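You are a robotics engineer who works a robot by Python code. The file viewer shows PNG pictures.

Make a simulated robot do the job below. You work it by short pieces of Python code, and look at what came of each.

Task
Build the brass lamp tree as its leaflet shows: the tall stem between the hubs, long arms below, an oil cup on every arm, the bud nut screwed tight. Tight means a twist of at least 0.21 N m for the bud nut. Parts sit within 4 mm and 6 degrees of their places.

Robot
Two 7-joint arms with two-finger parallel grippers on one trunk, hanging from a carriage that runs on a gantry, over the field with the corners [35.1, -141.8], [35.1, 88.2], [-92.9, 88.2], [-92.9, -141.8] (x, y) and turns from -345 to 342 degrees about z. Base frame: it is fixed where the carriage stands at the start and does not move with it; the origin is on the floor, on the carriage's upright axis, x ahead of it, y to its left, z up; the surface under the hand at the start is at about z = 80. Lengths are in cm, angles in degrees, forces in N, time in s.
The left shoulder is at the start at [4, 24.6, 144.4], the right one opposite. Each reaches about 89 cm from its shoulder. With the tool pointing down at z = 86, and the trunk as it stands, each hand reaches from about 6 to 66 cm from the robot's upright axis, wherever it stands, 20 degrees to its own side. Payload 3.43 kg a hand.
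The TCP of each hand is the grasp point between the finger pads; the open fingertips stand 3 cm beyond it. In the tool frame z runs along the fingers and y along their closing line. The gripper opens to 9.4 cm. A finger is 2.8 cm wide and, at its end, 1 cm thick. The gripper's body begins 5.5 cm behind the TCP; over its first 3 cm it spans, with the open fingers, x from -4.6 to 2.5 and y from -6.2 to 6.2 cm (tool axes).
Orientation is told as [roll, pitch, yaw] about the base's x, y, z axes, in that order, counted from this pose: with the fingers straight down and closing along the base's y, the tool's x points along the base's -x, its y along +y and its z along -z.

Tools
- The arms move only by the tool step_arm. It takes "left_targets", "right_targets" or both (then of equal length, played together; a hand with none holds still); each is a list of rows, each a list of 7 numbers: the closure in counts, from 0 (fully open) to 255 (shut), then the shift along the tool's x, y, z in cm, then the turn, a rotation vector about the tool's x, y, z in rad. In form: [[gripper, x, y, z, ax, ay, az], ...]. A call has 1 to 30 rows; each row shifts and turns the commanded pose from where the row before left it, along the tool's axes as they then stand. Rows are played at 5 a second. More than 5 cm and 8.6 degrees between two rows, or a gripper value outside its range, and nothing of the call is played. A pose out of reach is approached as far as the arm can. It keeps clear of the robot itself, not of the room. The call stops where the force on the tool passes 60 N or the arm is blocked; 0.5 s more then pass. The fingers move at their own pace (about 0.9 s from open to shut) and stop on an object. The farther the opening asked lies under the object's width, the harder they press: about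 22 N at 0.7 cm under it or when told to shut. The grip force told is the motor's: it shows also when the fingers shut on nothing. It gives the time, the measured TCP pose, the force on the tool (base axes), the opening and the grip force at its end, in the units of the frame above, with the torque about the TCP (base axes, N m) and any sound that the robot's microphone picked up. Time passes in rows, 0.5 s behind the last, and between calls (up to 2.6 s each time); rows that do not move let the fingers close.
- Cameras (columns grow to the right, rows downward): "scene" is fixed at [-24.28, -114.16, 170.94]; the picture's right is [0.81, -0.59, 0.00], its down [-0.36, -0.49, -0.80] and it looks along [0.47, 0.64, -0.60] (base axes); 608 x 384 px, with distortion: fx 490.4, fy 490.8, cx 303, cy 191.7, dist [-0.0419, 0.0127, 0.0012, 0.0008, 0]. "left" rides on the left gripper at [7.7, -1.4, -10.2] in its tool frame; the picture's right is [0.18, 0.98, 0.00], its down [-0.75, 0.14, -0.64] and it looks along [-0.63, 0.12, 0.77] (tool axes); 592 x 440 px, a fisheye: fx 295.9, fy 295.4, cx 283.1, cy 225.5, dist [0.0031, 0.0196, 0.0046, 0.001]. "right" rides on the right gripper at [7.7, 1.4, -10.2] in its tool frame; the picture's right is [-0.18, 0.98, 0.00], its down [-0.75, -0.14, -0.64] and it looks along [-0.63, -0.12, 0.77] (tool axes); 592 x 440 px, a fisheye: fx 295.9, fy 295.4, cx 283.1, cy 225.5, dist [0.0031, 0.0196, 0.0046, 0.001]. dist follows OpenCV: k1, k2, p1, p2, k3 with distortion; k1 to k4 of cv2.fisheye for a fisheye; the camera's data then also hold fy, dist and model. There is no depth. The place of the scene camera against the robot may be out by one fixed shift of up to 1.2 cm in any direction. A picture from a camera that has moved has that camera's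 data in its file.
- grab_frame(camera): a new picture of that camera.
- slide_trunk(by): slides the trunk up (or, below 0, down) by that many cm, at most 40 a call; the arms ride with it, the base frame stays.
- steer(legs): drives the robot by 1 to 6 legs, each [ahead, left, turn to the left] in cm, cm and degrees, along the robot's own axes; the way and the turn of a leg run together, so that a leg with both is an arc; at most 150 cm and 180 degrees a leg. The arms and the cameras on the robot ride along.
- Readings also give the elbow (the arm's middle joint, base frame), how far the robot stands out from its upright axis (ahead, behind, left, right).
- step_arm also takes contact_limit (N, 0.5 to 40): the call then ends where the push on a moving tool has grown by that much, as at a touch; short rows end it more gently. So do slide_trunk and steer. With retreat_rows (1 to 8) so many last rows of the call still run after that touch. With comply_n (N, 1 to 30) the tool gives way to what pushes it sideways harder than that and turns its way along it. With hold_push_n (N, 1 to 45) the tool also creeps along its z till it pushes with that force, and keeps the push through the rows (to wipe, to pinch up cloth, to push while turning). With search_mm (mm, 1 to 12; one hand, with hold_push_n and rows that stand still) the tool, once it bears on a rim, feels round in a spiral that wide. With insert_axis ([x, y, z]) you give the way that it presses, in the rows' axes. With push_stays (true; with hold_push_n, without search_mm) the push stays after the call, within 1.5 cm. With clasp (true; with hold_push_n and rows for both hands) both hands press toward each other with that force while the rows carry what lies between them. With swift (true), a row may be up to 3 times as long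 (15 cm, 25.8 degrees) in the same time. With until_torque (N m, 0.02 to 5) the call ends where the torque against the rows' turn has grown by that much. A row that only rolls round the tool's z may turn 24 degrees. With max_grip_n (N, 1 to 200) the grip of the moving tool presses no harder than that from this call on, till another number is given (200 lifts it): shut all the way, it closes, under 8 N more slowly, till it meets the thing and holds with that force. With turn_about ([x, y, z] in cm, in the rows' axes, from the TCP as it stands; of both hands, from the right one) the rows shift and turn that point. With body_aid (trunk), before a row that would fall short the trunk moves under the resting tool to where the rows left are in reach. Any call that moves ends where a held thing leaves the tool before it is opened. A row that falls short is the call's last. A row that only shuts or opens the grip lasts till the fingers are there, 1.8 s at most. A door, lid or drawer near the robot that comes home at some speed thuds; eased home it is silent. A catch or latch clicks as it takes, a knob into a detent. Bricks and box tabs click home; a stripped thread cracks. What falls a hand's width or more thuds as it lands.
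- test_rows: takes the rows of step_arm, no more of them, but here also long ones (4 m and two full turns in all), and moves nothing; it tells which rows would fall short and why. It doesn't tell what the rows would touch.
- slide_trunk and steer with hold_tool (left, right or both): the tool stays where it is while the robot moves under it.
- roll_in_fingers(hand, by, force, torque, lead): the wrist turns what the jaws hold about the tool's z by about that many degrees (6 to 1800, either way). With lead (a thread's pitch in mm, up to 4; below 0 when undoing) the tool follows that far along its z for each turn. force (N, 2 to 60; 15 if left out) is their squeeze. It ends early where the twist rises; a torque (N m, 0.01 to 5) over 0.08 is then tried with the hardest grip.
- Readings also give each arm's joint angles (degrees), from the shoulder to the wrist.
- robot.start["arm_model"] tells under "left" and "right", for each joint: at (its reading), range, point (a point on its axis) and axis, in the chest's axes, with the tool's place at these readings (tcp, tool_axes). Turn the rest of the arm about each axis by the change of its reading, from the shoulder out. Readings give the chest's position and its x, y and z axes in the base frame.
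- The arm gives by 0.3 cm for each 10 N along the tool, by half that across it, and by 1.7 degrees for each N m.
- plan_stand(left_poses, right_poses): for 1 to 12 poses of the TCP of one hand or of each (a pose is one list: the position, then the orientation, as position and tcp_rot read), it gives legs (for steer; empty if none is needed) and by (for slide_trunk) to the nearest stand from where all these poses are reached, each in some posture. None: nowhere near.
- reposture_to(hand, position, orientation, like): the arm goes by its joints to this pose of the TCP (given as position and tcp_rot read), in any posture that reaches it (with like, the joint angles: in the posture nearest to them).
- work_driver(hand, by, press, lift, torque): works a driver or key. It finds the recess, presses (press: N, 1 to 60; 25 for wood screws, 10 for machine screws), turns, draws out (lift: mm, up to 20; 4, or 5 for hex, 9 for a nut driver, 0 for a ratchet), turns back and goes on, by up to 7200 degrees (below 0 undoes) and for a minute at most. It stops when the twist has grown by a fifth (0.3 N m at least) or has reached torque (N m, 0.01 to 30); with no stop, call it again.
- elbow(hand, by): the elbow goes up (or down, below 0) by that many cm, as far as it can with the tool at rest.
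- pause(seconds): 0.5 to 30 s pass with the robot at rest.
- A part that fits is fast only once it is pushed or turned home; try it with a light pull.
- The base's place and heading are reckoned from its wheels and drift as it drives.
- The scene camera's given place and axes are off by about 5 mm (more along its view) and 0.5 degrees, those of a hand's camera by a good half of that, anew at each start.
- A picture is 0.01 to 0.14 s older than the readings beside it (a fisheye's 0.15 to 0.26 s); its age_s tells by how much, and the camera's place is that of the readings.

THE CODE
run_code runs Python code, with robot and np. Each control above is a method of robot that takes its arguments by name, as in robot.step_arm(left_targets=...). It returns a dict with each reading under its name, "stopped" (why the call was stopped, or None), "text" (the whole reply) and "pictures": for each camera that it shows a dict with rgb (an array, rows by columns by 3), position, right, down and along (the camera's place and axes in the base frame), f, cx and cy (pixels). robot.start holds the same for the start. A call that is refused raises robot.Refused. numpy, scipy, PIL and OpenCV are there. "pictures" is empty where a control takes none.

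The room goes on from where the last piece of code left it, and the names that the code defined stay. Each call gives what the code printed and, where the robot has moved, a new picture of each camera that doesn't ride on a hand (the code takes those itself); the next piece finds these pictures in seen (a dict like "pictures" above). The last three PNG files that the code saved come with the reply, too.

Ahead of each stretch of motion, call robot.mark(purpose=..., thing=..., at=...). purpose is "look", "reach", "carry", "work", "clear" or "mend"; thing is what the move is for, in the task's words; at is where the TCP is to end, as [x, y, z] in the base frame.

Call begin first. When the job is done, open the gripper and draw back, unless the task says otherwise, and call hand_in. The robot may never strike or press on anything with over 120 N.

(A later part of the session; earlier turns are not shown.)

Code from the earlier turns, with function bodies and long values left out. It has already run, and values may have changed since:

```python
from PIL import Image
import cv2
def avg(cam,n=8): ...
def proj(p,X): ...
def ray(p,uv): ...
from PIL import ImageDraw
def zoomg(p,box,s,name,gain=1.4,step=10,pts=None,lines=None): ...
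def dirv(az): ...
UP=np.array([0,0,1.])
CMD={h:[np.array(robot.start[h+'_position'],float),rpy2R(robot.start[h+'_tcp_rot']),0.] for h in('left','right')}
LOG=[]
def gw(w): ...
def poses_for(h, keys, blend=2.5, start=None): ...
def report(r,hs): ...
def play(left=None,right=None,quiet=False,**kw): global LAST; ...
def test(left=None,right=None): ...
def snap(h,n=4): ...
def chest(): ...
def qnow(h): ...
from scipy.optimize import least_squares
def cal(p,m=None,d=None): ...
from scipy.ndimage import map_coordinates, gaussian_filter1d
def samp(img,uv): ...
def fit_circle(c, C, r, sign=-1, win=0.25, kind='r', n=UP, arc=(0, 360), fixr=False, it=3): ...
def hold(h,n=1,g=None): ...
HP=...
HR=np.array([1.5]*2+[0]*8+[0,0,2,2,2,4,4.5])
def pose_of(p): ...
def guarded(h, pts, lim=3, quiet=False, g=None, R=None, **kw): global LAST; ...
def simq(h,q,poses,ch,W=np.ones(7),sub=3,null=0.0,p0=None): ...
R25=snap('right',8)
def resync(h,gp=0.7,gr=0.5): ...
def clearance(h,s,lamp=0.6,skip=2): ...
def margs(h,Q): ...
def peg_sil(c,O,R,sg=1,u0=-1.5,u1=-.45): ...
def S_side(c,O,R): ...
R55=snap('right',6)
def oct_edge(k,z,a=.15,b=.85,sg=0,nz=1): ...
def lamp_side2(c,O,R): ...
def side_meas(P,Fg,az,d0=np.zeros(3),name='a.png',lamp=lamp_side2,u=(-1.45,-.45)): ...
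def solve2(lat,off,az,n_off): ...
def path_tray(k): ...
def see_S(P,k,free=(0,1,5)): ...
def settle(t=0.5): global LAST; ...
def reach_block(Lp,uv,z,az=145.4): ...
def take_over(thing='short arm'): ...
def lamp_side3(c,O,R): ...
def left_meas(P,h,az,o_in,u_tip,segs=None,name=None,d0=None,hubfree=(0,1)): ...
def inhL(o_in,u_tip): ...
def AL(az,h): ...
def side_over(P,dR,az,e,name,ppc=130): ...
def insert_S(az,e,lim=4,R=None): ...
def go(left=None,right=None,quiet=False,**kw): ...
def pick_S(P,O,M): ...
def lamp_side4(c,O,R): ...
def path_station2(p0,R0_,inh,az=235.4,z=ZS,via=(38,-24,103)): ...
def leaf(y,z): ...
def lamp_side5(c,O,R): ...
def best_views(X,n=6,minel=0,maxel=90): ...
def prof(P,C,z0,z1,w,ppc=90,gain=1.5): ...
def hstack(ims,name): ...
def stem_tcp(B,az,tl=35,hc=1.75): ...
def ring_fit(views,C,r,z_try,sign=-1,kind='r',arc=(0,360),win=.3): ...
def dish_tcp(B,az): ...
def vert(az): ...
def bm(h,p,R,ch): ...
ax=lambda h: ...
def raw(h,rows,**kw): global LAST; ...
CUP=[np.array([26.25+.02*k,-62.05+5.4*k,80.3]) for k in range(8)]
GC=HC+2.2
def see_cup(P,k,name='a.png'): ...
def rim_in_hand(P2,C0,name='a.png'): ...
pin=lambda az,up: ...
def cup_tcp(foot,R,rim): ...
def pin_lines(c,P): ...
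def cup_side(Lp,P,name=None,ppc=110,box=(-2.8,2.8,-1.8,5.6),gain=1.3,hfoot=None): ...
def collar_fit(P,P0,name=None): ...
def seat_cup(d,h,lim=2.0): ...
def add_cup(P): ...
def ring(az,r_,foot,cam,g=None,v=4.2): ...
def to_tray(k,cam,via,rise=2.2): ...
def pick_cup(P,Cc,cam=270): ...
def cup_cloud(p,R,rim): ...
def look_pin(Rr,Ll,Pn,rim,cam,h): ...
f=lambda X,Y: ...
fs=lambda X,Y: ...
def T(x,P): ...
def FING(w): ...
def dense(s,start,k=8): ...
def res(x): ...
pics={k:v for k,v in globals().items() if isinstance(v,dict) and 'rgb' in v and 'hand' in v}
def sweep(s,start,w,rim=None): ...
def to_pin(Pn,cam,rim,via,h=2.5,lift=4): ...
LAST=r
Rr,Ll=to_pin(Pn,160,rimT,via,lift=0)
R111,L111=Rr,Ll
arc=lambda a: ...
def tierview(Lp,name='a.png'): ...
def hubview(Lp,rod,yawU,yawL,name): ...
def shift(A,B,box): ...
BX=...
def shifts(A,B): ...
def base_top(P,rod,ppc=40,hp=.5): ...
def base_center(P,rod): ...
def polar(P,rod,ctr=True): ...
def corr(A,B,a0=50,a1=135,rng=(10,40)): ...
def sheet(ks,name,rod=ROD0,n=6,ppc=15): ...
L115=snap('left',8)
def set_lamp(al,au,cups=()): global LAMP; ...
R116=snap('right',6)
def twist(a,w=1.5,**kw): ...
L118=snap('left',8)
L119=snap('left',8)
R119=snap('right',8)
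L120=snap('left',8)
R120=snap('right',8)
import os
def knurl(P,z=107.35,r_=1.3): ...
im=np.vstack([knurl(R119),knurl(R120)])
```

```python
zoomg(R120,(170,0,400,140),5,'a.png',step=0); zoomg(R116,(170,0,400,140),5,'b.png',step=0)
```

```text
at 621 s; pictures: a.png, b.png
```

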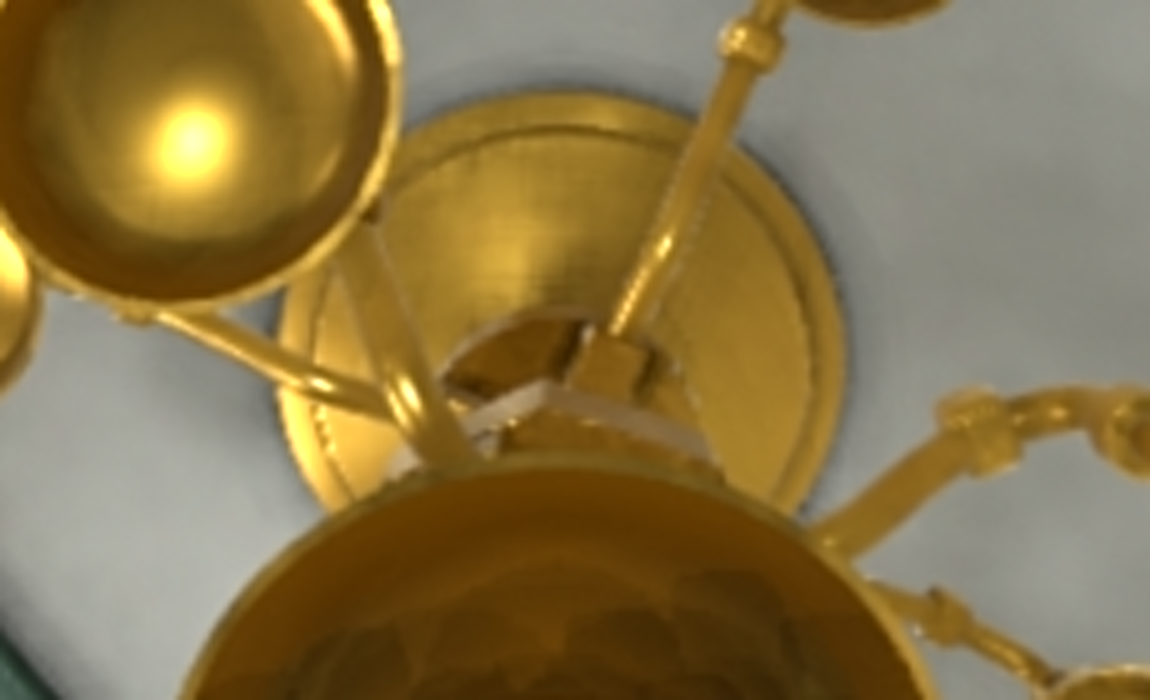

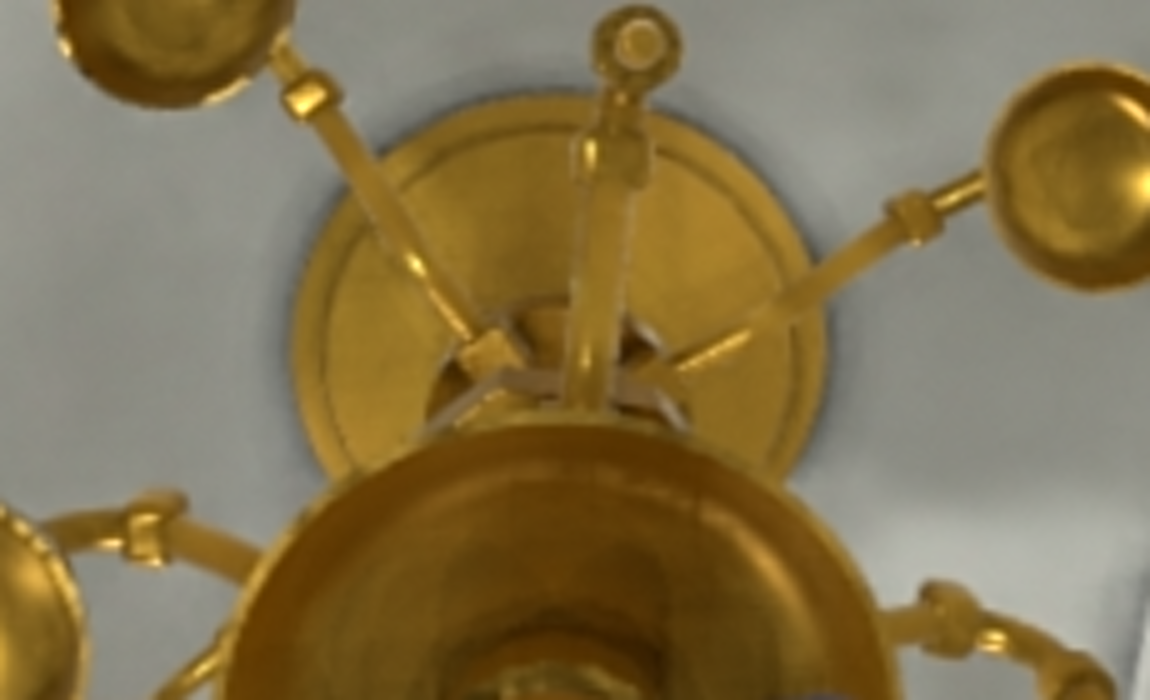

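```python
def arm_line(P,rod,az,kind,s0,s1,n=25):
    c=cal(P); z0=90.05 if kind=='L' else 100.05
    pth=np.array([(0.6,1.0),(2.55,1.66),(6.95,-.68),(8.8,-.35)] if kind=='L' else [(0.6,1.05),(1.7,1.5),(4.3,-.6),(5.5,-.35)])
    img=np.asarray(P['rgb'],np.float32); ch=img[...,0]-img[...,2]*0-0; gold=cv2.GaussianBlur(img[...,2]/(img.sum(-1)+10),(0,0),.5)
    S=np.linspace(s0,s1,n); Z=z0+np.interp(S,pth[:,0],pth[:,1])-S*.04; t=np.linspace(-1.2,1.2,121)
    X=rod[None,None]*[1,1,0]+dirv(az)*(2.2+S)[:,None,None]+dirv(az+90)*t[None,:,None]+UP*Z[:,None,None]
    uv=proj(c,X); return np.stack([samp(img[...,k],uv) for k in range(3)],-1)
out=[]
for P,az,kind in((R116,124,'L'),(R119,124,'L'),(R120,124,'L'),(R116,34,'L'),(R116,83,'S'),(R119,83,'S'),(R120,173,'S'),(R120,214,'L')):
    c=cal(P); B=fit_circle(c,np.array([39.85,-2.8,80.7]),7.5,sign=1,kind='b',win=.5,arc=(0,360),fixr=True); 
    rod=np.array([39.82,-2.85,0])
    a=arm_line(P,rod,az,kind,-.8,9.0 if kind=='L' else 6.6,n=490); im=Image.fromarray(np.clip(a[::-1]*1.5,0,255).astype(np.uint8)).resize((160,900)); d=ImageDraw.Draw(im)
    for x in(80-.35/2.4*160,80+.35/2.4*160):
        for y in range(0,900,12): d.line([x,y,x,y+3],fill=(255,0,255))
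    out.append(im); print(az,B[0],B[2:])
hstack(out,'a.png')
```

```text
124 [39.88 -2.84 80.7 ] (0.044859933343846414, 47)
124 [39.91 -2.8  80.7 ] (0.06028170831731572, 43)
124 [39.83 -2.83 80.7 ] (0.0675456217549808, 44)
34 [39.88 -2.84 80.7 ] (0.044859933343846414, 47)
83 [39.88 -2.84 80.7 ] (0.044859933343846414, 47)
83 [39.91 -2.8  80.7 ] (0.06028170831731572, 43)
173 [39.83 -2.83 80.7 ] (0.0675456217549808, 44)
214 [39.83 -2.83 80.7 ] (0.0675456217549808, 44)
at 621 s; pictures: a.png
```

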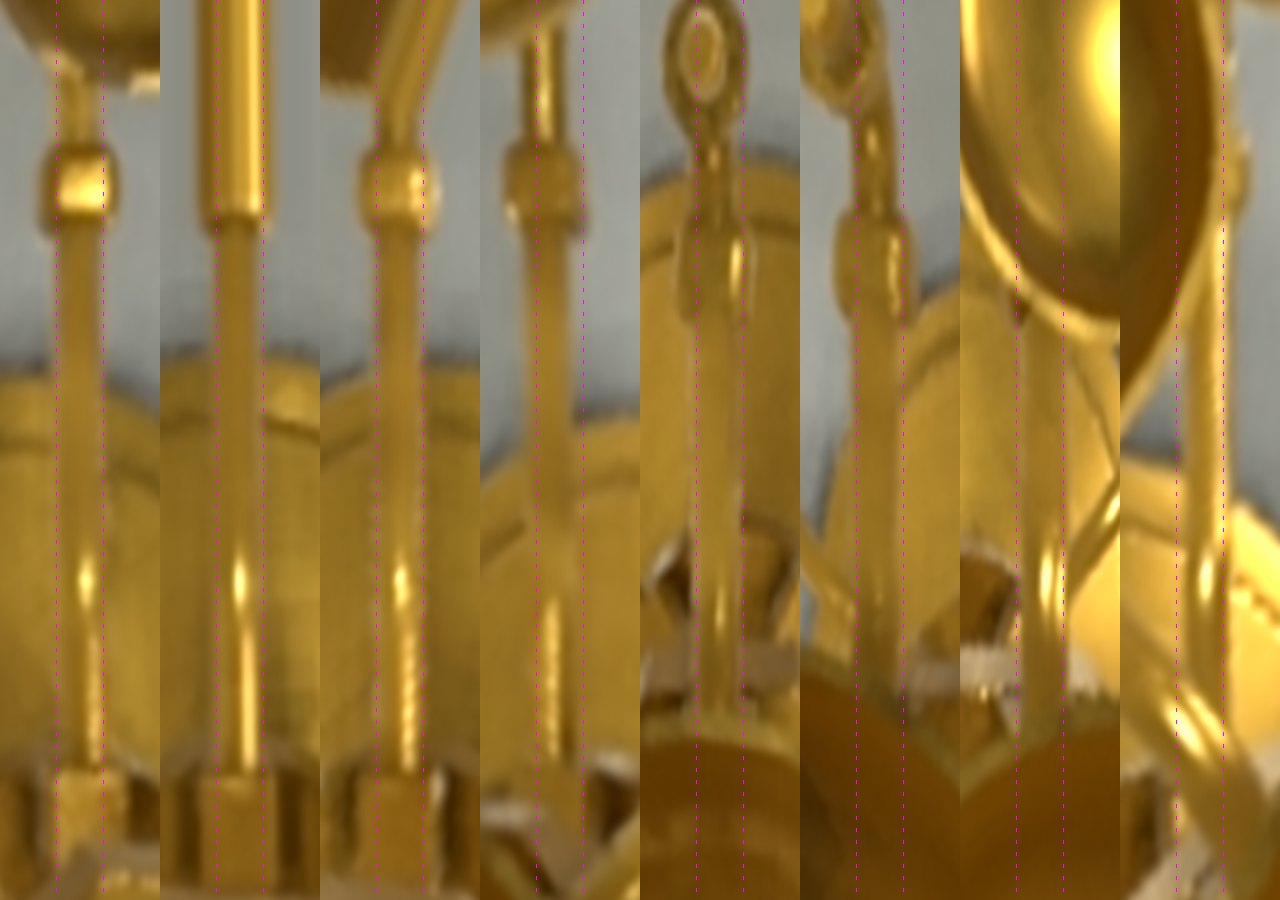

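```python
ROD=np.array([39.87,-2.80,0]); AL_,AU_=23.4,29.0; set_lamp(AL_,AU_,[1])
def to_tray(k,cam,via,rise=4.5,w0=5.8,thing='oil cup'):
    resync('right'); p0,R0_,_=CMD['right']; pg=CUP[k]+UP*GC
    s=poses_for('right',[(p0+UP*rise,None,None,2.2)]+via+[(pg+UP*6+np.array([0,1.0,0]),vert(cam),gw(5.8)),(pg+UP*2.3,None,None,2.0)],blend=1.8,start=(p0,R0_,gw(w0)))
    t_=test(right=s); c1=clearance('right',s,skip=2); print('margin',round(margs('right',simq('right',qnow('right'),s,chest()))))
    D=np.minimum(sweep(s,CMD['right'],w0),sweep(s,CMD['right'],5.8)); print('fingers',D.round(1))
    assert 'every row' in t_['text'] and c1>2 and D[3:].min()>1.5
    robot.mark(purpose='clear',thing=thing,at=[float(v) for v in p0+UP*rise])
    r=play(right=hold('right',1,gw(w0)),quiet=True); assert r['right_grip_width']>w0-.6
    robot.mark(purpose='reach',thing='oil cup',at=[float(v) for v in pg])
    r=go(right=s); return snap('right')
via=[(np.array([36,-12,115]),vert(125),None),(np.array([29,-28,103]),vert(85),gw(5.8))]
R=to_tray(5,68,via,rise=5.8,w0=4.2,thing='bud nut')
Cc=see_cup(R,5); L121=snap('left',8); shifts(L120,L121)
```

```text
test n=19: every row is in reach
right min clearance 6.9 row 0 point 10 [ 44.2  -4.6 115.9] end q [  61.   57. -134.   91.  -22.  -16. -128.    0.]
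margin 9
fingers [ 0.2  0.6  1.1  1.5  1.8  1.8  2.3  4.1  5.5  6.   7.   9.9 13.4 15.8 12.3  9.   6.5  5.   4.5]
t 628.0 stopped: None chest [-0.0, 6.0, 151.76] []
right cmd [ 26.35 -35.05  87.45] meas-cmd [-0.17  0.06  0.04] [0.2  0.24 0.1 ] fk-cmd [-0.26  0.03 -0.05] [0.25 0.37 0.06]
   F [-0.6, -0.6, 0.8] T [0.0, -0.02, 0.0] w 5.7 fg 0.0 q [  54   60 -124   91  -25  -17 -132]
(array([ 26.3 , -35.1 ,  82.95]), np.float64(2.2631517123029887), 0.006291630095915268, 72)
tray corner [-0.49 -0.01]; base L [-0.38  0.11]; base R [ 1.38 -1.66]; base front [-0.45  0.23]; cup34 [-0.4   0.03]; cup124 [-0.3   0.05]; cup214 [-0.29  0.07]; U84 [-0.31 -0.08]; U264 [-0.21 -0.1 ]; tall stem [-0.28 -0.2 ]; hub [-0.2  -0.07];
at 628 s; pictures: scene, a.png
```

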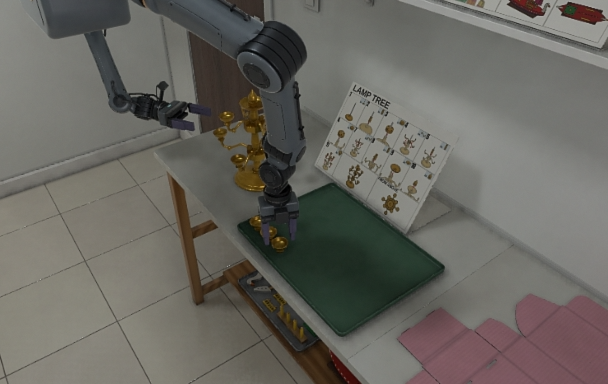

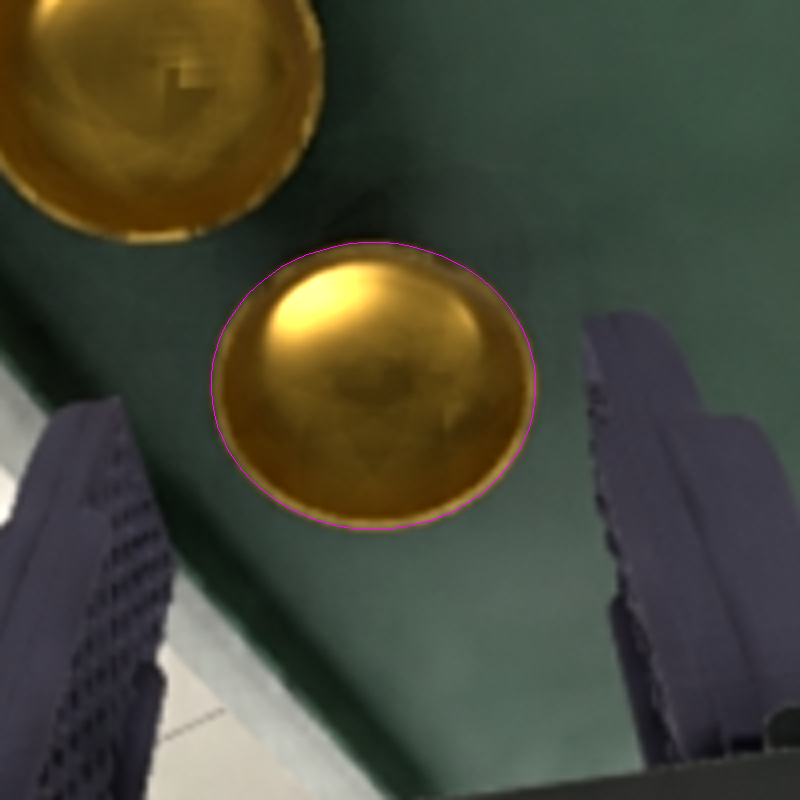

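```python
R2,rimT=pick_cup(R,Cc,68)
Pn=pin(353,1)+UP*.1-dirv(353)*.08
via=[(np.array([34,-27,103]),vert(45),None),(np.array([46.5,-14,112.5]),vert(5),None)]
Rr,Ll=to_pin(Pn,-7,rimT,via,h=2.9); R122,L122=Rr,Ll
```

```text
w 4.43 rim in hand [-0.06 -0.03  2.09] (0.006075462510690244, 72)
test n=19: every row is in reach
right min clearance -0.4 row 16 point 21 [ 49.4  -4.8 137.3] end q [ 76.  22. -98.  85. -76. -12. -20.   0.]
margin 6
load [ 0.4  1.   2.5  4.9  7.8 10.9 13.6 11.3  8.3  6.1  5.4  5.3  5.2  4.2  3.5  3.1  2.5  1.9  1.7]
Traceback (most recent call last):
  File "code230", line 4, in <module>
    Rr,Ll=to_pin(Pn,-7,rimT,via,h=2.9); R122,L122=Rr,Ll
          ~~~~~~^^^^^^^^^^^^^^^^^^^^^^
  File "code207", line 7, in to_pin
    assert 'every row' in t_['text'] and c1>2 and D[3:-4].min()>2 and D[3:].min()>.9
           ^^^^^^^^^^^^^^^^^^^^^^^^^^^^^^^^^^^^^^^^^^^^^^^^^^^^^^^^^^^^^^^^^^^^^^^^^
AssertionError
at 631 s; pictures: scene
```

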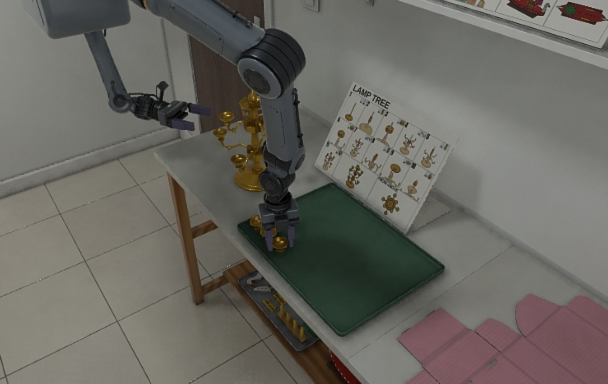

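```python
Sx=avg('scene',6); cs=cal(Sx); zoomg(Sx,(340,0,608,130),4,'a.png',step=20)
vis=[]
for k,v in pics.items():
    try: c=cal(v)
    except Exception: continue
    for y in(-60,-30,0):
        X=np.array([58,y,140.]); d=X-c['position']; uv=proj(c,X)
        if d@np.array(c['along'])>0 and 0<uv[0]<590 and 0<uv[1]<440: vis.append((k,y,uv.round().tolist()))
print(vis[:80])
print(HP,HR)
```

```text
[('R52', 0, [185.0, 335.0]), ('R53', 0, [185.0, 335.0]), ('R54', 0, [185.0, 335.0]), ('R55', -30, [76.0, 435.0]), ('R55', 0, [190.0, 312.0]), ('R56', -30, [76.0, 435.0]), ('R56', 0, [190.0, 312.0]), ('R59', 0, [184.0, 336.0]), ('R60', 0, [184.0, 335.0]), ('R61', 0, [184.0, 335.0]), ('R62', -30, [76.0, 436.0]), ('R62', 0, [189.0, 313.0]), ('R63', -30, [76.0, 436.0]), ('R63', 0, [190.0, 313.0]), ('R65', 0, [186.0, 334.0]), ('R66', 0, [186.0, 335.0]), ('R67', 0, [185.0, 335.0]), ('R68', -30, [78.0, 436.0]), ('R68', 0, [190.0, 313.0]), ('R69', -30, [78.0, 437.0]), ('R69', 0, [190.0, 313.0]), ('R74', 0, [170.0, 408.0]), ('R75', 0, [170.0, 407.0])]
[[  0.   -5.    3. ]
 [  0.    5.    3. ]
 [ -2.5  -6.2  -5.5]
 [ -2.5  -6.2 -10. ]
 [ -2.5   6.2  -5.5]
 [ -2.5   6.2 -10. ]
 [  2.5  -6.2  -5.5]
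 [  2.5  -6.2 -10. ]
 [  2.5   6.2  -5.5]
 [  2.5   6.2 -10. ]
 [ -4.6   0.   -5.5]
 [ -4.6   0.  -10. ]
 [  9.    0.   -9.3]
 [ 10.    0.  -11.5]
 [  7.    0.  -13. ]
 [  0.    0.  -13. ]
 [  0.    0.  -19. ]] [1.5 1.5 0.  0.  0.  0.  0.  0.  0.  0.  0.  0.  2.  2.  2.  4.  4.5]
at 631 s; pictures: a.png
```

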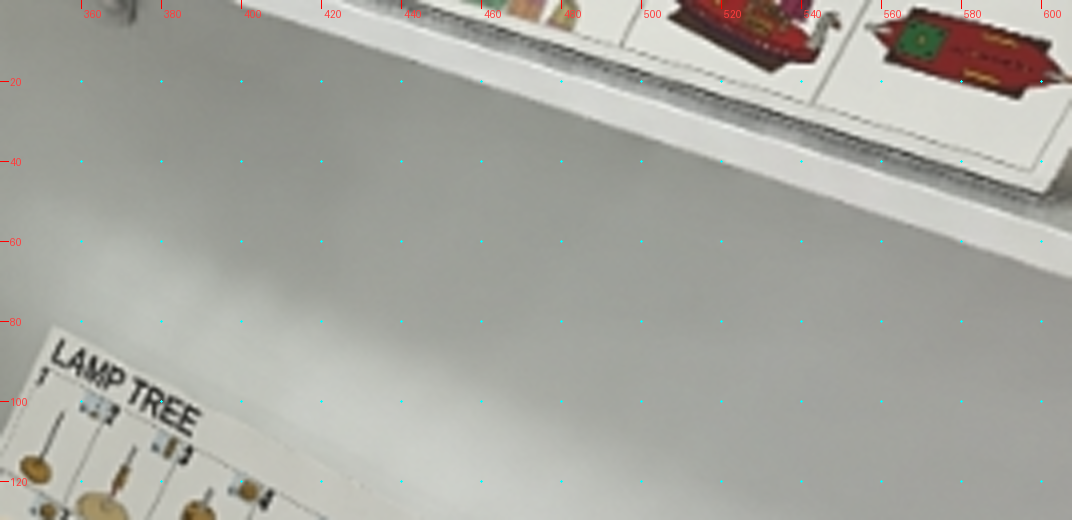

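```python
for uv in((399,1),(500,34.5),(607,69)):
    d=ray(cs,np.array(uv,float)); o=np.array(cs['position'])
    print([ (o+d*(x-o[0])/d[0]).round(1).tolist() for x in(50,54,58,62,80)])
vis=[]
for k,v in pics.items():
    try: c=cal(v)
    except Exception: continue
    for y in(-90,-60,-30,0,30,60):
        X=np.array([58,y,138.]); d=X-c['position']; uv=proj(c,X)
        if d@np.array(c['along'])>-.1*np.linalg.norm(d) and 0<uv[0]<590 and 0<uv[1]<440 and (uv[1]<250 or uv[0]<70 or uv[0]>520): vis.append((k,y,uv.round().tolist()))
print(vis[:60])
zoomg(R55,(0,0,592,440),2,'a.png',step=0,lines=[proj(cal(R55),np.array([[54,y,138.] for y in range(-30,60,3)]))])
```

```text
[[50.0, -45.7, 143.0], [54.0, -42.0, 141.5], [58.0, -38.3, 140.0], [62.0, -34.6, 138.5], [80.0, -18.1, 131.7]]
[[50.0, -69.3, 142.9], [54.0, -66.9, 141.4], [58.0, -64.4, 139.9], [62.0, -62.0, 138.4], [80.0, -51.1, 131.7]]
[[50.0, -87.5, 143.1], [54.0, -86.1, 141.6], [58.0, -84.6, 140.1], [62.0, -83.1, 138.7], [80.0, -76.6, 132.0]]
[('R17', 30, [3.0, 151.0]), ('R17', 60, [50.0, 246.0]), ('R18', 60, [43.0, 243.0]), ('cR17', 30, [3.0, 151.0]), ('cR17', 60, [50.0, 246.0]), ('R25', 30, [76.0, 11.0]), ('R25', 60, [122.0, 93.0]), ('L14', -90, [70.0, 408.0]), ('R26', 30, [76.0, 11.0]), ('R26', 60, [123.0, 93.0]), ('L15', -90, [64.0, 424.0]), ('R27', 30, [76.0, 11.0]), ('R27', 60, [123.0, 93.0]), ('L16', -90, [63.0, 426.0]), ('L19', -90, [70.0, 411.0]), ('R32', 30, [75.0, 10.0]), ('R32', 60, [122.0, 92.0]), ('R33', 30, [75.0, 10.0]), ('R33', 60, [122.0, 92.0]), ('L21', -90, [66.0, 426.0]), ('R52', 30, [283.0, 219.0]), ('R52', 60, [345.0, 153.0]), ('R53', 30, [283.0, 219.0]), ('R53', 60, [345.0, 153.0]), ('R54', 30, [283.0, 218.0]), ('R54', 60, [344.0, 153.0]), ('R55', -30, [67.0, 432.0]), ('R55', 30, [283.0, 205.0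]), ('R55', 60, [342.0, 146.0]), ('R56', -30, [67.0, 432.0]), ('R56', 30, [283.0, 205.0]), ('R56', 60, [342.0, 146.0]), ('R59', 30, [282.0, 220.0]), ('R59', 60, [344.0, 154.0]), ('R60', 30, [282.0, 218.0]), ('R60', 60, [344.0, 153.0]), ('R61', 30, [282.0, 218.0]), ('R61', 60, [344.0, 153.0]), ('R62', -30, [67.0, 433.0]), ('R62', 30, [283.0, 205.0]), ('R62', 60, [341.0, 145.0]), ('R63', -30, [67.0, 433.0]), ('R63', 30, [283.0, 205.0]), ('R63', 60, [342.0, 145.0]), ('R65', 30, [283.0, 217.0]), ('R65', 60, [344.0, 151.0]), ('R66', 30, [283.0, 218.0]), ('R66', 60, [344.0, 152.0]), ('R67', 30, [283.0, 218.0]), ('R67', 60, [344.0, 152.0]), ('R68', -30, [69.0, 433.0]), ('R68', 30, [283.0, 205.0]), ('R68', 60, [341.0, 145.0]), ('R69', -30, [69.0, 433.0]), ('R69', 30, [283.0, 205.0]), ('R69', 60, [341.0, 145.0]), ('R71', 60, [108.0, 229.0]), ('R72', 60, [109.0, 229.0]), ('R73', 60, [108.0, 229.0]), ('R74', 60, [118.0, 215.0])]
at 631 s; pictures: a.png
```

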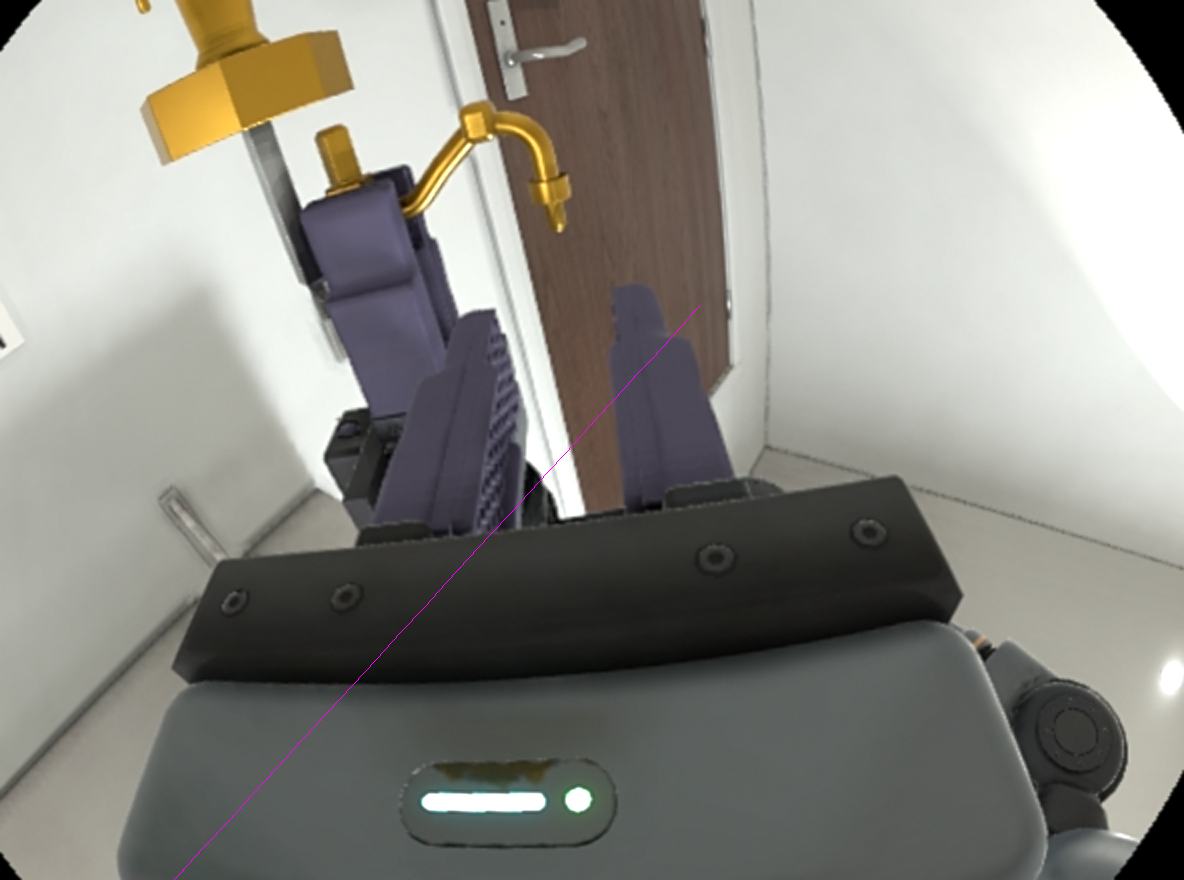

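```python
c=cal(R55); o=np.array(c['position'])
for X,Y in((5,795),(120,668),(200,595),(315,490),(165,495)):
    d=ray(c,np.array([X/2,Y/2.])); print([(o+d*(x-o[0])/d[0]).round(1).tolist() for x in(78,80,82)])
c=cal(R25); zoomg(R25,(0,0,592,440),2,'a.png',step=0)
```

```text
[[78.0, -41.1, 138.6], [80.0, -42.2, 140.0], [82.0, -43.4, 141.4]]
[[78.0, -21.7, 137.9], [80.0, -22.2, 139.3], [82.0, -22.7, 140.7]]
[[78.0, -9.9, 138.5], [80.0, -9.9, 139.8], [82.0, -10.0, 141.2]]
[[78.0, 7.8, 138.6], [80.0, 8.4, 140.0], [82.0, 9.0, 141.4]]
[[78.0, -6.1, 127.0], [80.0, -6.0, 128.0], [82.0, -5.9, 128.9]]
at 631 s; pictures: a.png
```

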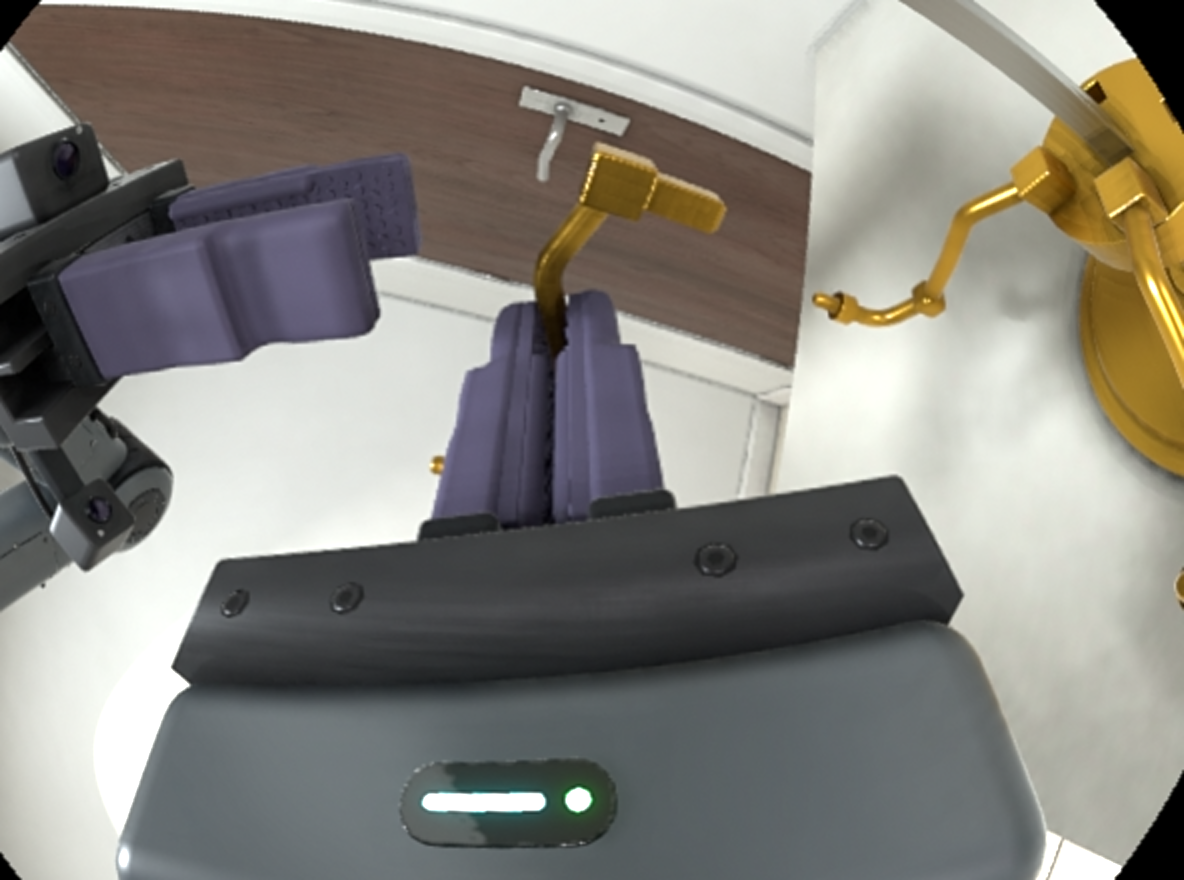

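```python
def _env0(X,lamp=0.6):
    d=[X[...,2]-80, 80-X[...,0]]
    d.append(np.hypot(np.maximum(56.5-X[...,0],0),np.maximum(139.8-X[...,2],0)))
    r=np.hypot(X[...,0]-ROD[0],X[...,1]-ROD[1]); d.append(np.hypot(np.maximum(r-lamp,0),np.maximum(X[...,2]-107,0)))
    n=np.array([-30,0,11.5])/np.hypot(30,11.5); a=(X-[58,0,80])@n
    d.append(np.sqrt(np.maximum(a,0)**2+np.maximum(X[...,1]+8.5,0)**2+np.maximum(X[...,2]-111,0)**2))
    return np.min(d,0)
via=[(np.array([34,-27,103]),vert(45),None),(np.array([46.5,-14,112]),vert(5),None)]
Rr,Ll=to_pin(Pn,-7,rimT,via,h=2.9); R122,L122=Rr,Ll
```

```text
test n=18: every row is in reach
right min clearance 2.5 row 15 point 21 [ 49.4  -4.9 137.3] end q [ 76.  22. -98.  85. -76. -12. -20.   0.]
margin 6
load [ 0.4  1.   2.7  5.4  8.5 11.8 13.2  9.9  7.1  5.5  5.1  5.3  4.3  3.4  3.2  2.5  2.   1.7]
t 635.7 stopped: None chest [-0.05, 5.91, 151.52] []
right cmd [ 48.08  -3.81 109.66] meas-cmd [ 0.1  -0.04  0.04] [ 0.09 -0.11  0.  ] fk-cmd [ 0.01 -0.15  0.06] [-0.04 -0.12  0.05]
   F [-0.2, 0.2, -0.3] T [0.0, 0.02, -0.01] w 4.43 fg 22.2 q [  81   21 -105   87  -72   -7  -17]
foot [ 48.12  -3.9  104.96] collar [ 47.75  -3.73 102.02] (0.02383311357769413, 57) nominal [ 48.03  -3.8  102.02]
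view az -54 dist 37.8
at 636 s; pictures: scene, a.png
```

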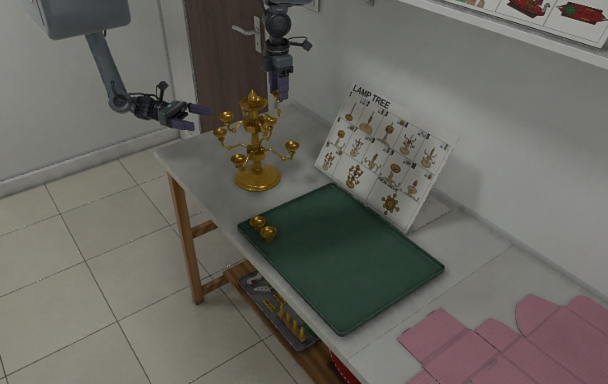

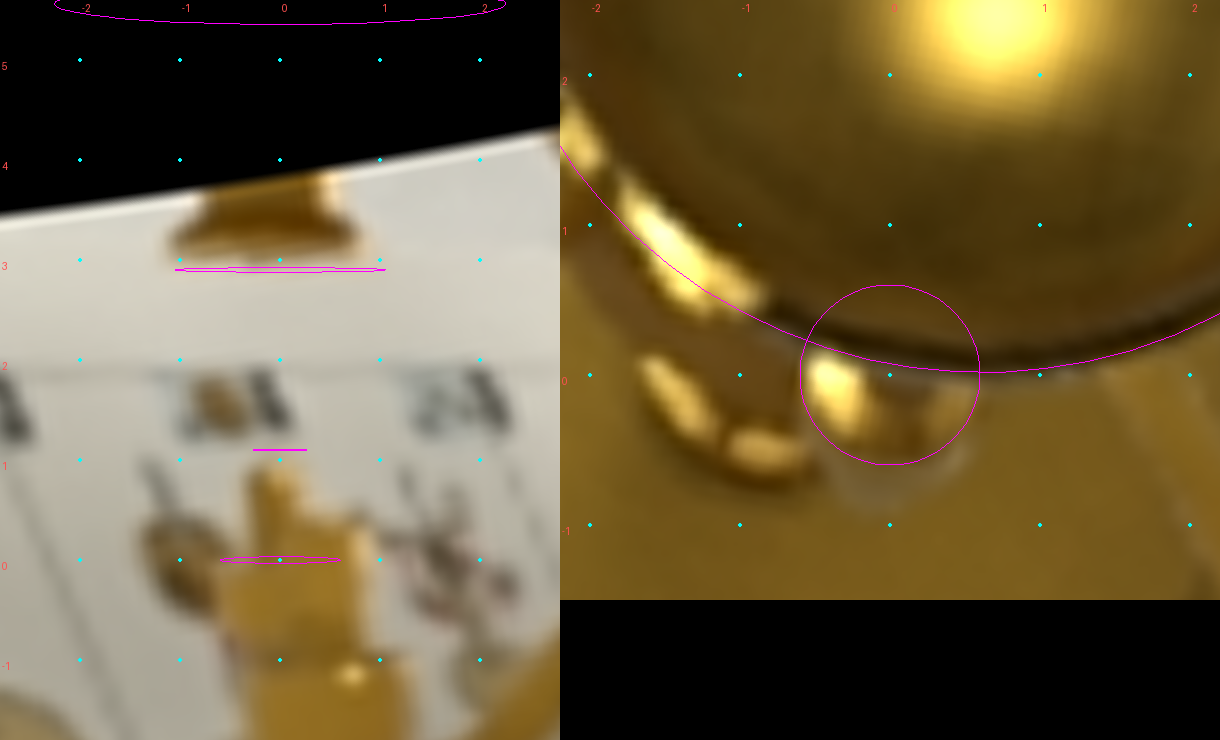

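```python
r=seat_cup(np.array([-.15,.10]),3.1)
L123=snap('left',8); R123=snap('right',6); shifts(L121,L123)
PU353=np.array([47.97,-3.78,101.9])
im1,_=cup_side(L123,PU353,hfoot=0); im1.save('a.png'); tierview(L123,'b.png')
```

```text
t 640.7 stopped: stopped in row 22 (right hand): the force on the tool changed by as much as was asked; the commanded pose now lies on the row's line, as far along as the tool got chest [-0.04, 5.91, 151.52] []
right cmd [ 47.93  -3.71 106.75] meas-cmd [ 0.13 -0.04  0.06] [ 0.1  -0.01 -0.  ] fk-cmd [ 0.03 -0.12 -0.09] [-0.1  -0.09  0.09]
   F [0.8, -0.3, 1.1] T [0.03, 0.0, 0.01] w 4.43 fg 22.0 q [  78   20 -106   84  -69   -9  -19]
moved [-0.15  0.1  -2.91] of [-0.15  0.1  -3.55]
tray corner [0.3  0.06]; base L [ 0.15 -0.02]; base R [-1.82  1.88]; base front [ 0.24 -0.15]; cup34 [0.14 0.01]; cup124 [ 0.14 -0.1 ]; cup214 [ 0.14 -0.07]; U84 [0.04 0.06]; U264 [0.05 0.05]; tall stem [0.08 0.08]; hub [0.02 0.01]; 
view az -54 dist 37.8
view az -54 dist 26.1
view az -70 dist 40.0
view az -69 dist 24.4
at 641 s; pictures: scene, a.png, b.png
```

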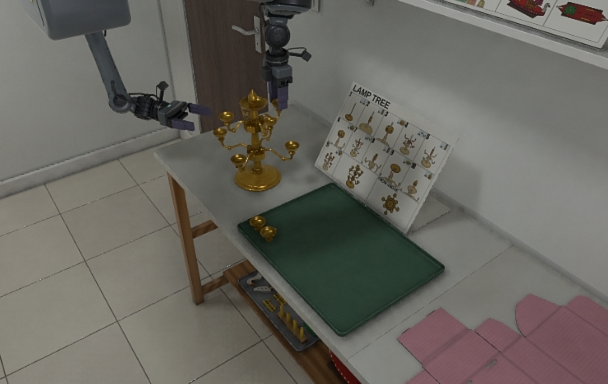

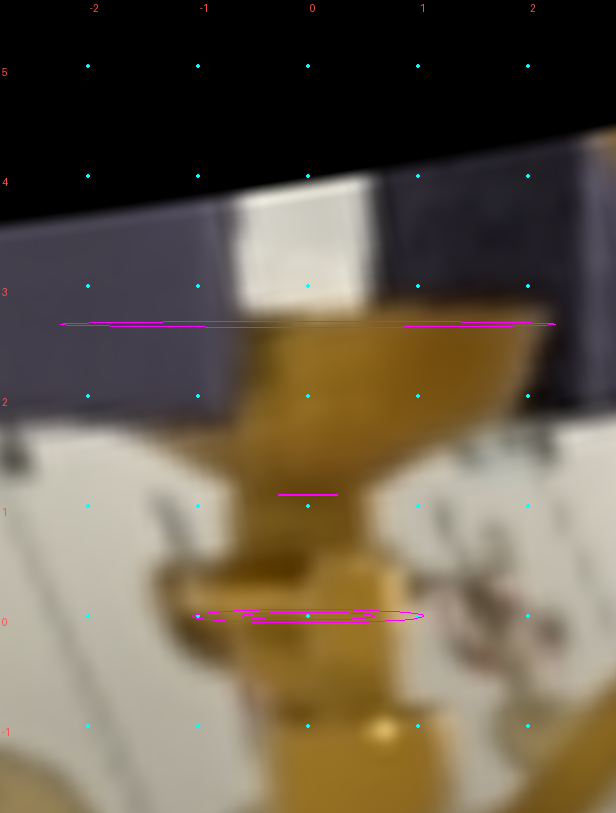

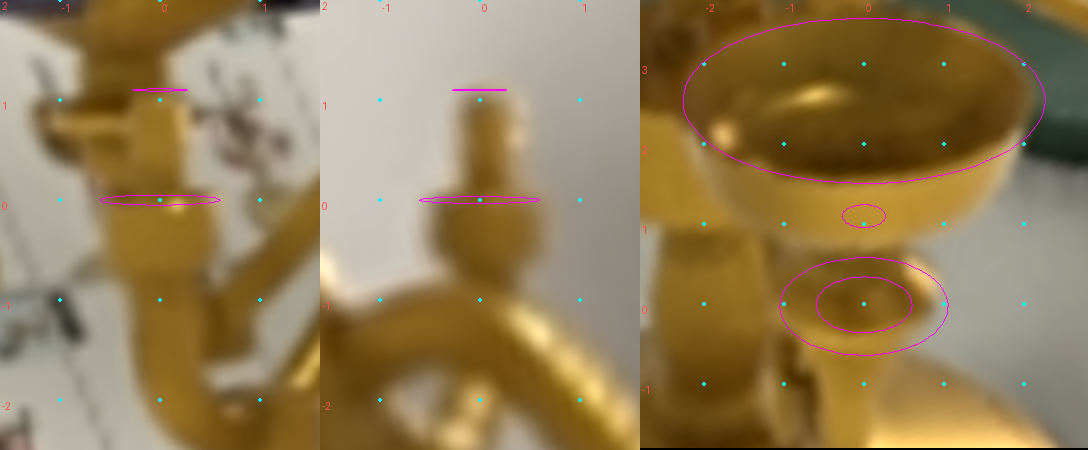

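```python
arc=lambda a:(dirv(353-a)-dirv(353))*8.2
pS=CMD['right'][0].copy()
robot.mark(purpose='mend',thing='upper hub',at=[float(v) for v in pS+arc(8)])
r=guarded('right',[(arc(2)+UP*.12,.1),(arc(5)+UP*.15,.1),(arc(8)+UP*.15,.08)],lim=3.5); settle(); report(LAST,['right'])
L124=snap('left',8); R124=snap('right',6); shifts(L123,L124); tierview(L124,'a.png')
```

```text
t 643.9 stopped: stopped in row 11 (right hand): the force on the tool changed by as much as was asked; the commanded pose now lies on the row's line, as far along as the tool got chest [-0.04, 5.93, 151.52] []
right cmd [ 47.72  -4.83 106.91] meas-cmd [ 0.04  0.28 -0.01] [ 0.27 -0.24  0.  ] fk-cmd [0.05 0.21 0.02] [ 0.12 -0.19  0.06]
   F [0.3, 2.2, -0.1] T [0.12, 0.01, -0.02] w 4.43 fg 22.1 q [  78   22 -106   85  -69   -9  -19]
moved [-0.22 -1.12  0.16] of [-0.22 -1.12  0.15]
t 644.4 stopped: None chest [-0.04, 5.93, 151.52] []
right cmd [ 47.72  -4.83 106.91] meas-cmd [ 0.04  0.28 -0.02] [ 0.27 -0.24  0.  ] fk-cmd [0.05 0.21 0.02] [ 0.12 -0.19  0.06]
   F [-0.8, 1.4, 0.5] T [0.11, -0.05, -0.02] w 4.43 fg 22.1 q [  78   22 -106   85  -69   -9  -19]
tray corner [ 0.01 -0.14]; base L [ 0.19 -0.21]; base R [ 0.13 -0.19]; base front [ 0.25 -0.23]; cup34 [ 0.34 -0.27]; cup124 [-0.78 -0.36]; cup214 [0.27 0.11]; U84 [-0.69 -0.34]; U264 [0.97 0.15]; tall stem [ 0.23 -0.25]; hub [ 0.15 -0.07]; 
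view az -54 dist 26.1
view az -70 dist 40.0
view az -69 dist 24.5
at 644 s; pictures: scene, a.png
```

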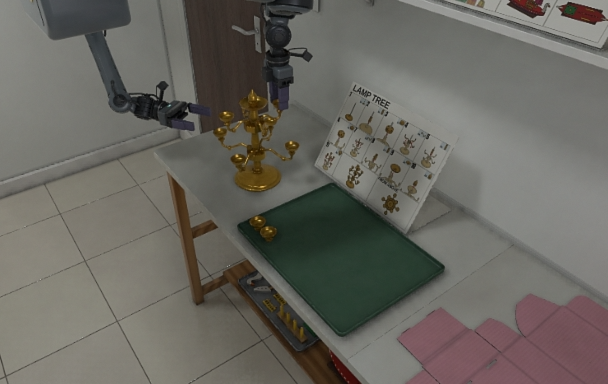

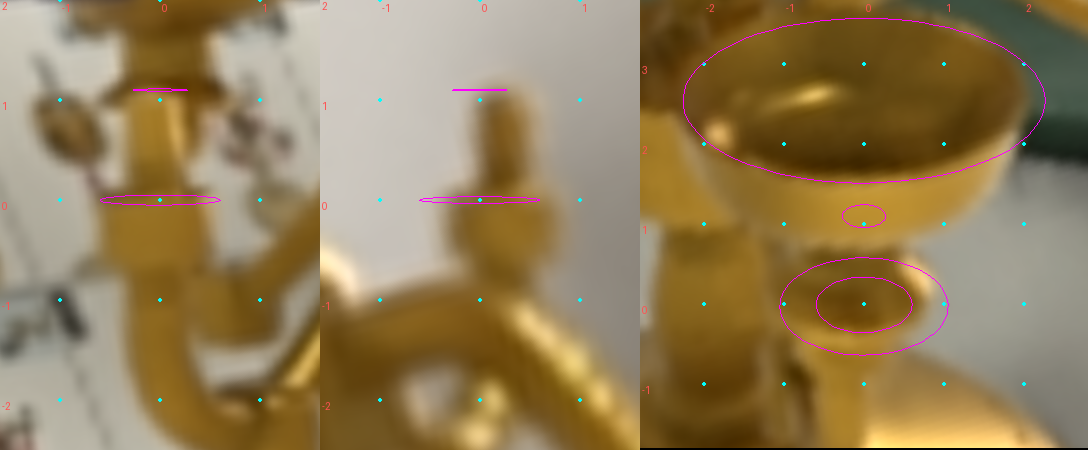

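```python
def tiers(A,B):
    s={k:shift(A,B,BX[k]) for k in('U264','cup124','base L','base front','tall stem','hub')}; u=shift(A,B,(244,46,262,68))
    ref=(s['tall stem'][0]+s['base L'][0])/2
    up=np.degrees((s['U264'][0]/7.4-u[0]/11.4)/13.6); lo=np.degrees((-s['cup124'][0]/12.1+ref/8.5)/11.6)
    print('turned right: upper %.2f lower %.2f'%(up,lo),s,u); return up,lo
tiers(L123,L124)
a0=7.85; dp=lambda a:pS+arc(a)+UP*.15-CMD['right'][0]
robot.mark(purpose='mend',thing='upper hub',at=[float(v) for v in pS+arc(11.5)])
r=guarded('right',[(dp(11.5),.04)],lim=4.5); settle(); report(LAST,['right'])
L125=snap('left',8); R125=snap('right',6); tiers(L124,L125); tierview(L125,'a.png')
```

```text
turned right: upper 0.84 lower 0.44 {'U264': array([0.97, 0.15]), 'cup124': array([-0.78, -0.36]), 'base L': array([ 0.19, -0.21]), 'base front': array([ 0.25, -0.23]), 'tall stem': array([ 0.23, -0.25]), 'hub': array([ 0.15, -0.07])} [-0.79 -0.49]
t 647.4 stopped: None chest [-0.02, 5.94, 151.52] []
right cmd [ 47.57  -5.31 106.9 ] meas-cmd [0.15 0.5  0.13] [ 0.36 -0.35  0.  ] fk-cmd [ 0.09  0.37 -0.01] [ 0.29 -0.4   0.06]
   F [2.0, 3.5, 1.6] T [0.15, -0.05, 0.01] w 4.43 fg 21.6 q [  78   22 -106   86  -68  -10  -19]
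moved [-0.14 -0.48 -0.01] of [-0.14 -0.48 -0.01]
t 647.9 stopped: None chest [-0.02, 5.94, 151.52] []
right cmd [ 47.57  -5.31 106.9 ] meas-cmd [0.14 0.48 0.13] [ 0.36 -0.35  0.  ] fk-cmd [ 0.05  0.38 -0.02] [ 0.33 -0.3   0.07]
   F [2.1, 3.0, 1.8] T [0.17, -0.03, -0.02] w 4.43 fg 22.3 q [  78   22 -106   86  -68  -10  -19]
turned right: upper 1.35 lower 0.73 {'U264': array([1.66, 0.58]), 'cup124': array([-1.12, -0.06]), 'base L': array([0.4 , 0.18]), 'base front': array([0.26, 0.29]), 'tall stem': array([ 0.53, -0.12]), 'hub': array([0.48, 0.18])} [-1.1  -0.36]
view az -54 dist 26.2
view az -71 dist 40.1
view az -69 dist 24.5
at 648 s; pictures: scene, a.png
```

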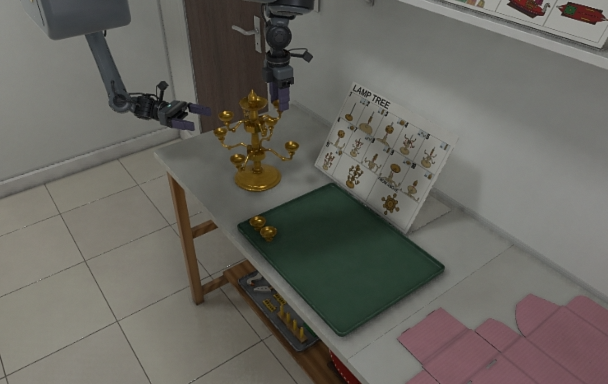

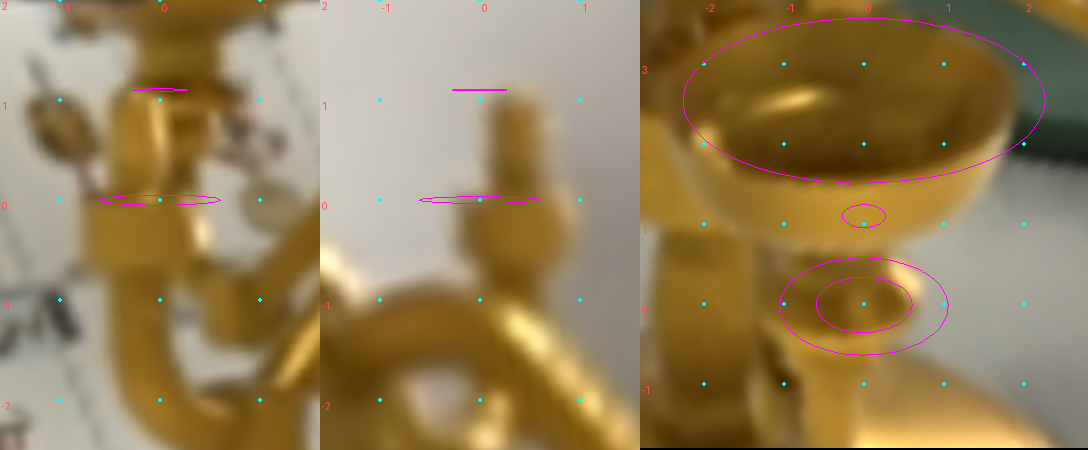

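```python
def gshift(A,B,box):
    x0,y0,x1,y1=box; g=lambda p:cv2.GaussianBlur(np.log(np.asarray(p['rgb'],np.float32).sum(-1)+10),(0,0),.8)
    a=g(A); b=g(B); a=a-cv2.GaussianBlur(a,(0,0),5); b=b-cv2.GaussianBlur(b,(0,0),5); yy,xx=np.mgrid[y0:y1,x0:x1]
    s=least_squares(lambda d:(map_coordinates(b,[yy+d[1],xx+d[0]],order=3)-a[y0:y1,x0:x1]).ravel()*100,[0.,0.],loss='soft_l1',f_scale=1.); return s.x.round(2)
BG={'leaflet':(172,10,225,80),'leaflet2':(238,86,270,120),'tray':(325,98,352,115),'tray2':(345,178,368,192),'stand':(152,120,185,146)}
BB={'base L':(214,185,240,228),'base R':(318,195,334,232),'base F':(262,238,305,250),'collar':(262,182,285,202)}
for A,B in((L111,L115),(L115,L121),(L123,L124),(L124,L125)):
    print({k:gshift(A,B,b).tolist() for k,b in BG.items()}); print('    ',{k:gshift(A,B,b).tolist() for k,b in BB.items()})
c=cal(L125); X=ROD+UP*81; print('0.1 cm along 263 =',proj(c,X+dirv(263)*.1)-proj(c,X),' along 85 =',proj(c,X+dirv(85)*.1)-proj(c,X))
```

```text
{'leaflet': [0.04, -0.04], 'leaflet2': [0.02, -0.06], 'tray': [0.03, -0.03], 'tray2': [-0.01, -0.09], 'stand': [0.19, -0.04]}
     {'base L': [-0.01, 0.0], 'base R': [-0.02, -0.06], 'base F': [-0.29, -0.04], 'collar': [-0.31, -0.14]}
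{'leaflet': [-0.08, 0.04], 'leaflet2': [-0.05, 0.06], 'tray': [-0.06, 0.05], 'tray2': [0.01, 0.13], 'stand': [-0.28, -0.22]}
     {'base L': [0.58, 0.47], 'base R': [-0.17, 0.18], 'base F': [0.31, 0.07], 'collar': [0.13, 0.01]}
{'leaflet': [0.12, -0.07], 'leaflet2': [0.07, -0.11], 'tray': [0.07, -0.1], 'tray2': [-0.29, -0.3], 'stand': [0.11, -0.1]}
     {'base L': [0.16, -0.23], 'base R': [0.07, -0.14], 'base F': [0.21, -0.17], 'collar': [0.11, -0.03]}
{'leaflet': [0.21, 0.13], 'leaflet2': [0.22, 0.09], 'tray': [0.13, 0.05], 'tray2': [-0.05, -0.08], 'stand': [-0.03, 0.02]}
     {'base L': [0.33, 0.13], 'base R': [0.33, 0.22], 'base F': [-0.05, 0.24], 'collar': [0.02, 0.03]}
0.1 cm along 263 = [ 0.47 -0.27]  along 85 = [-0.45  0.28]
at 648 s; pictures: none, as the robot has not moved
```

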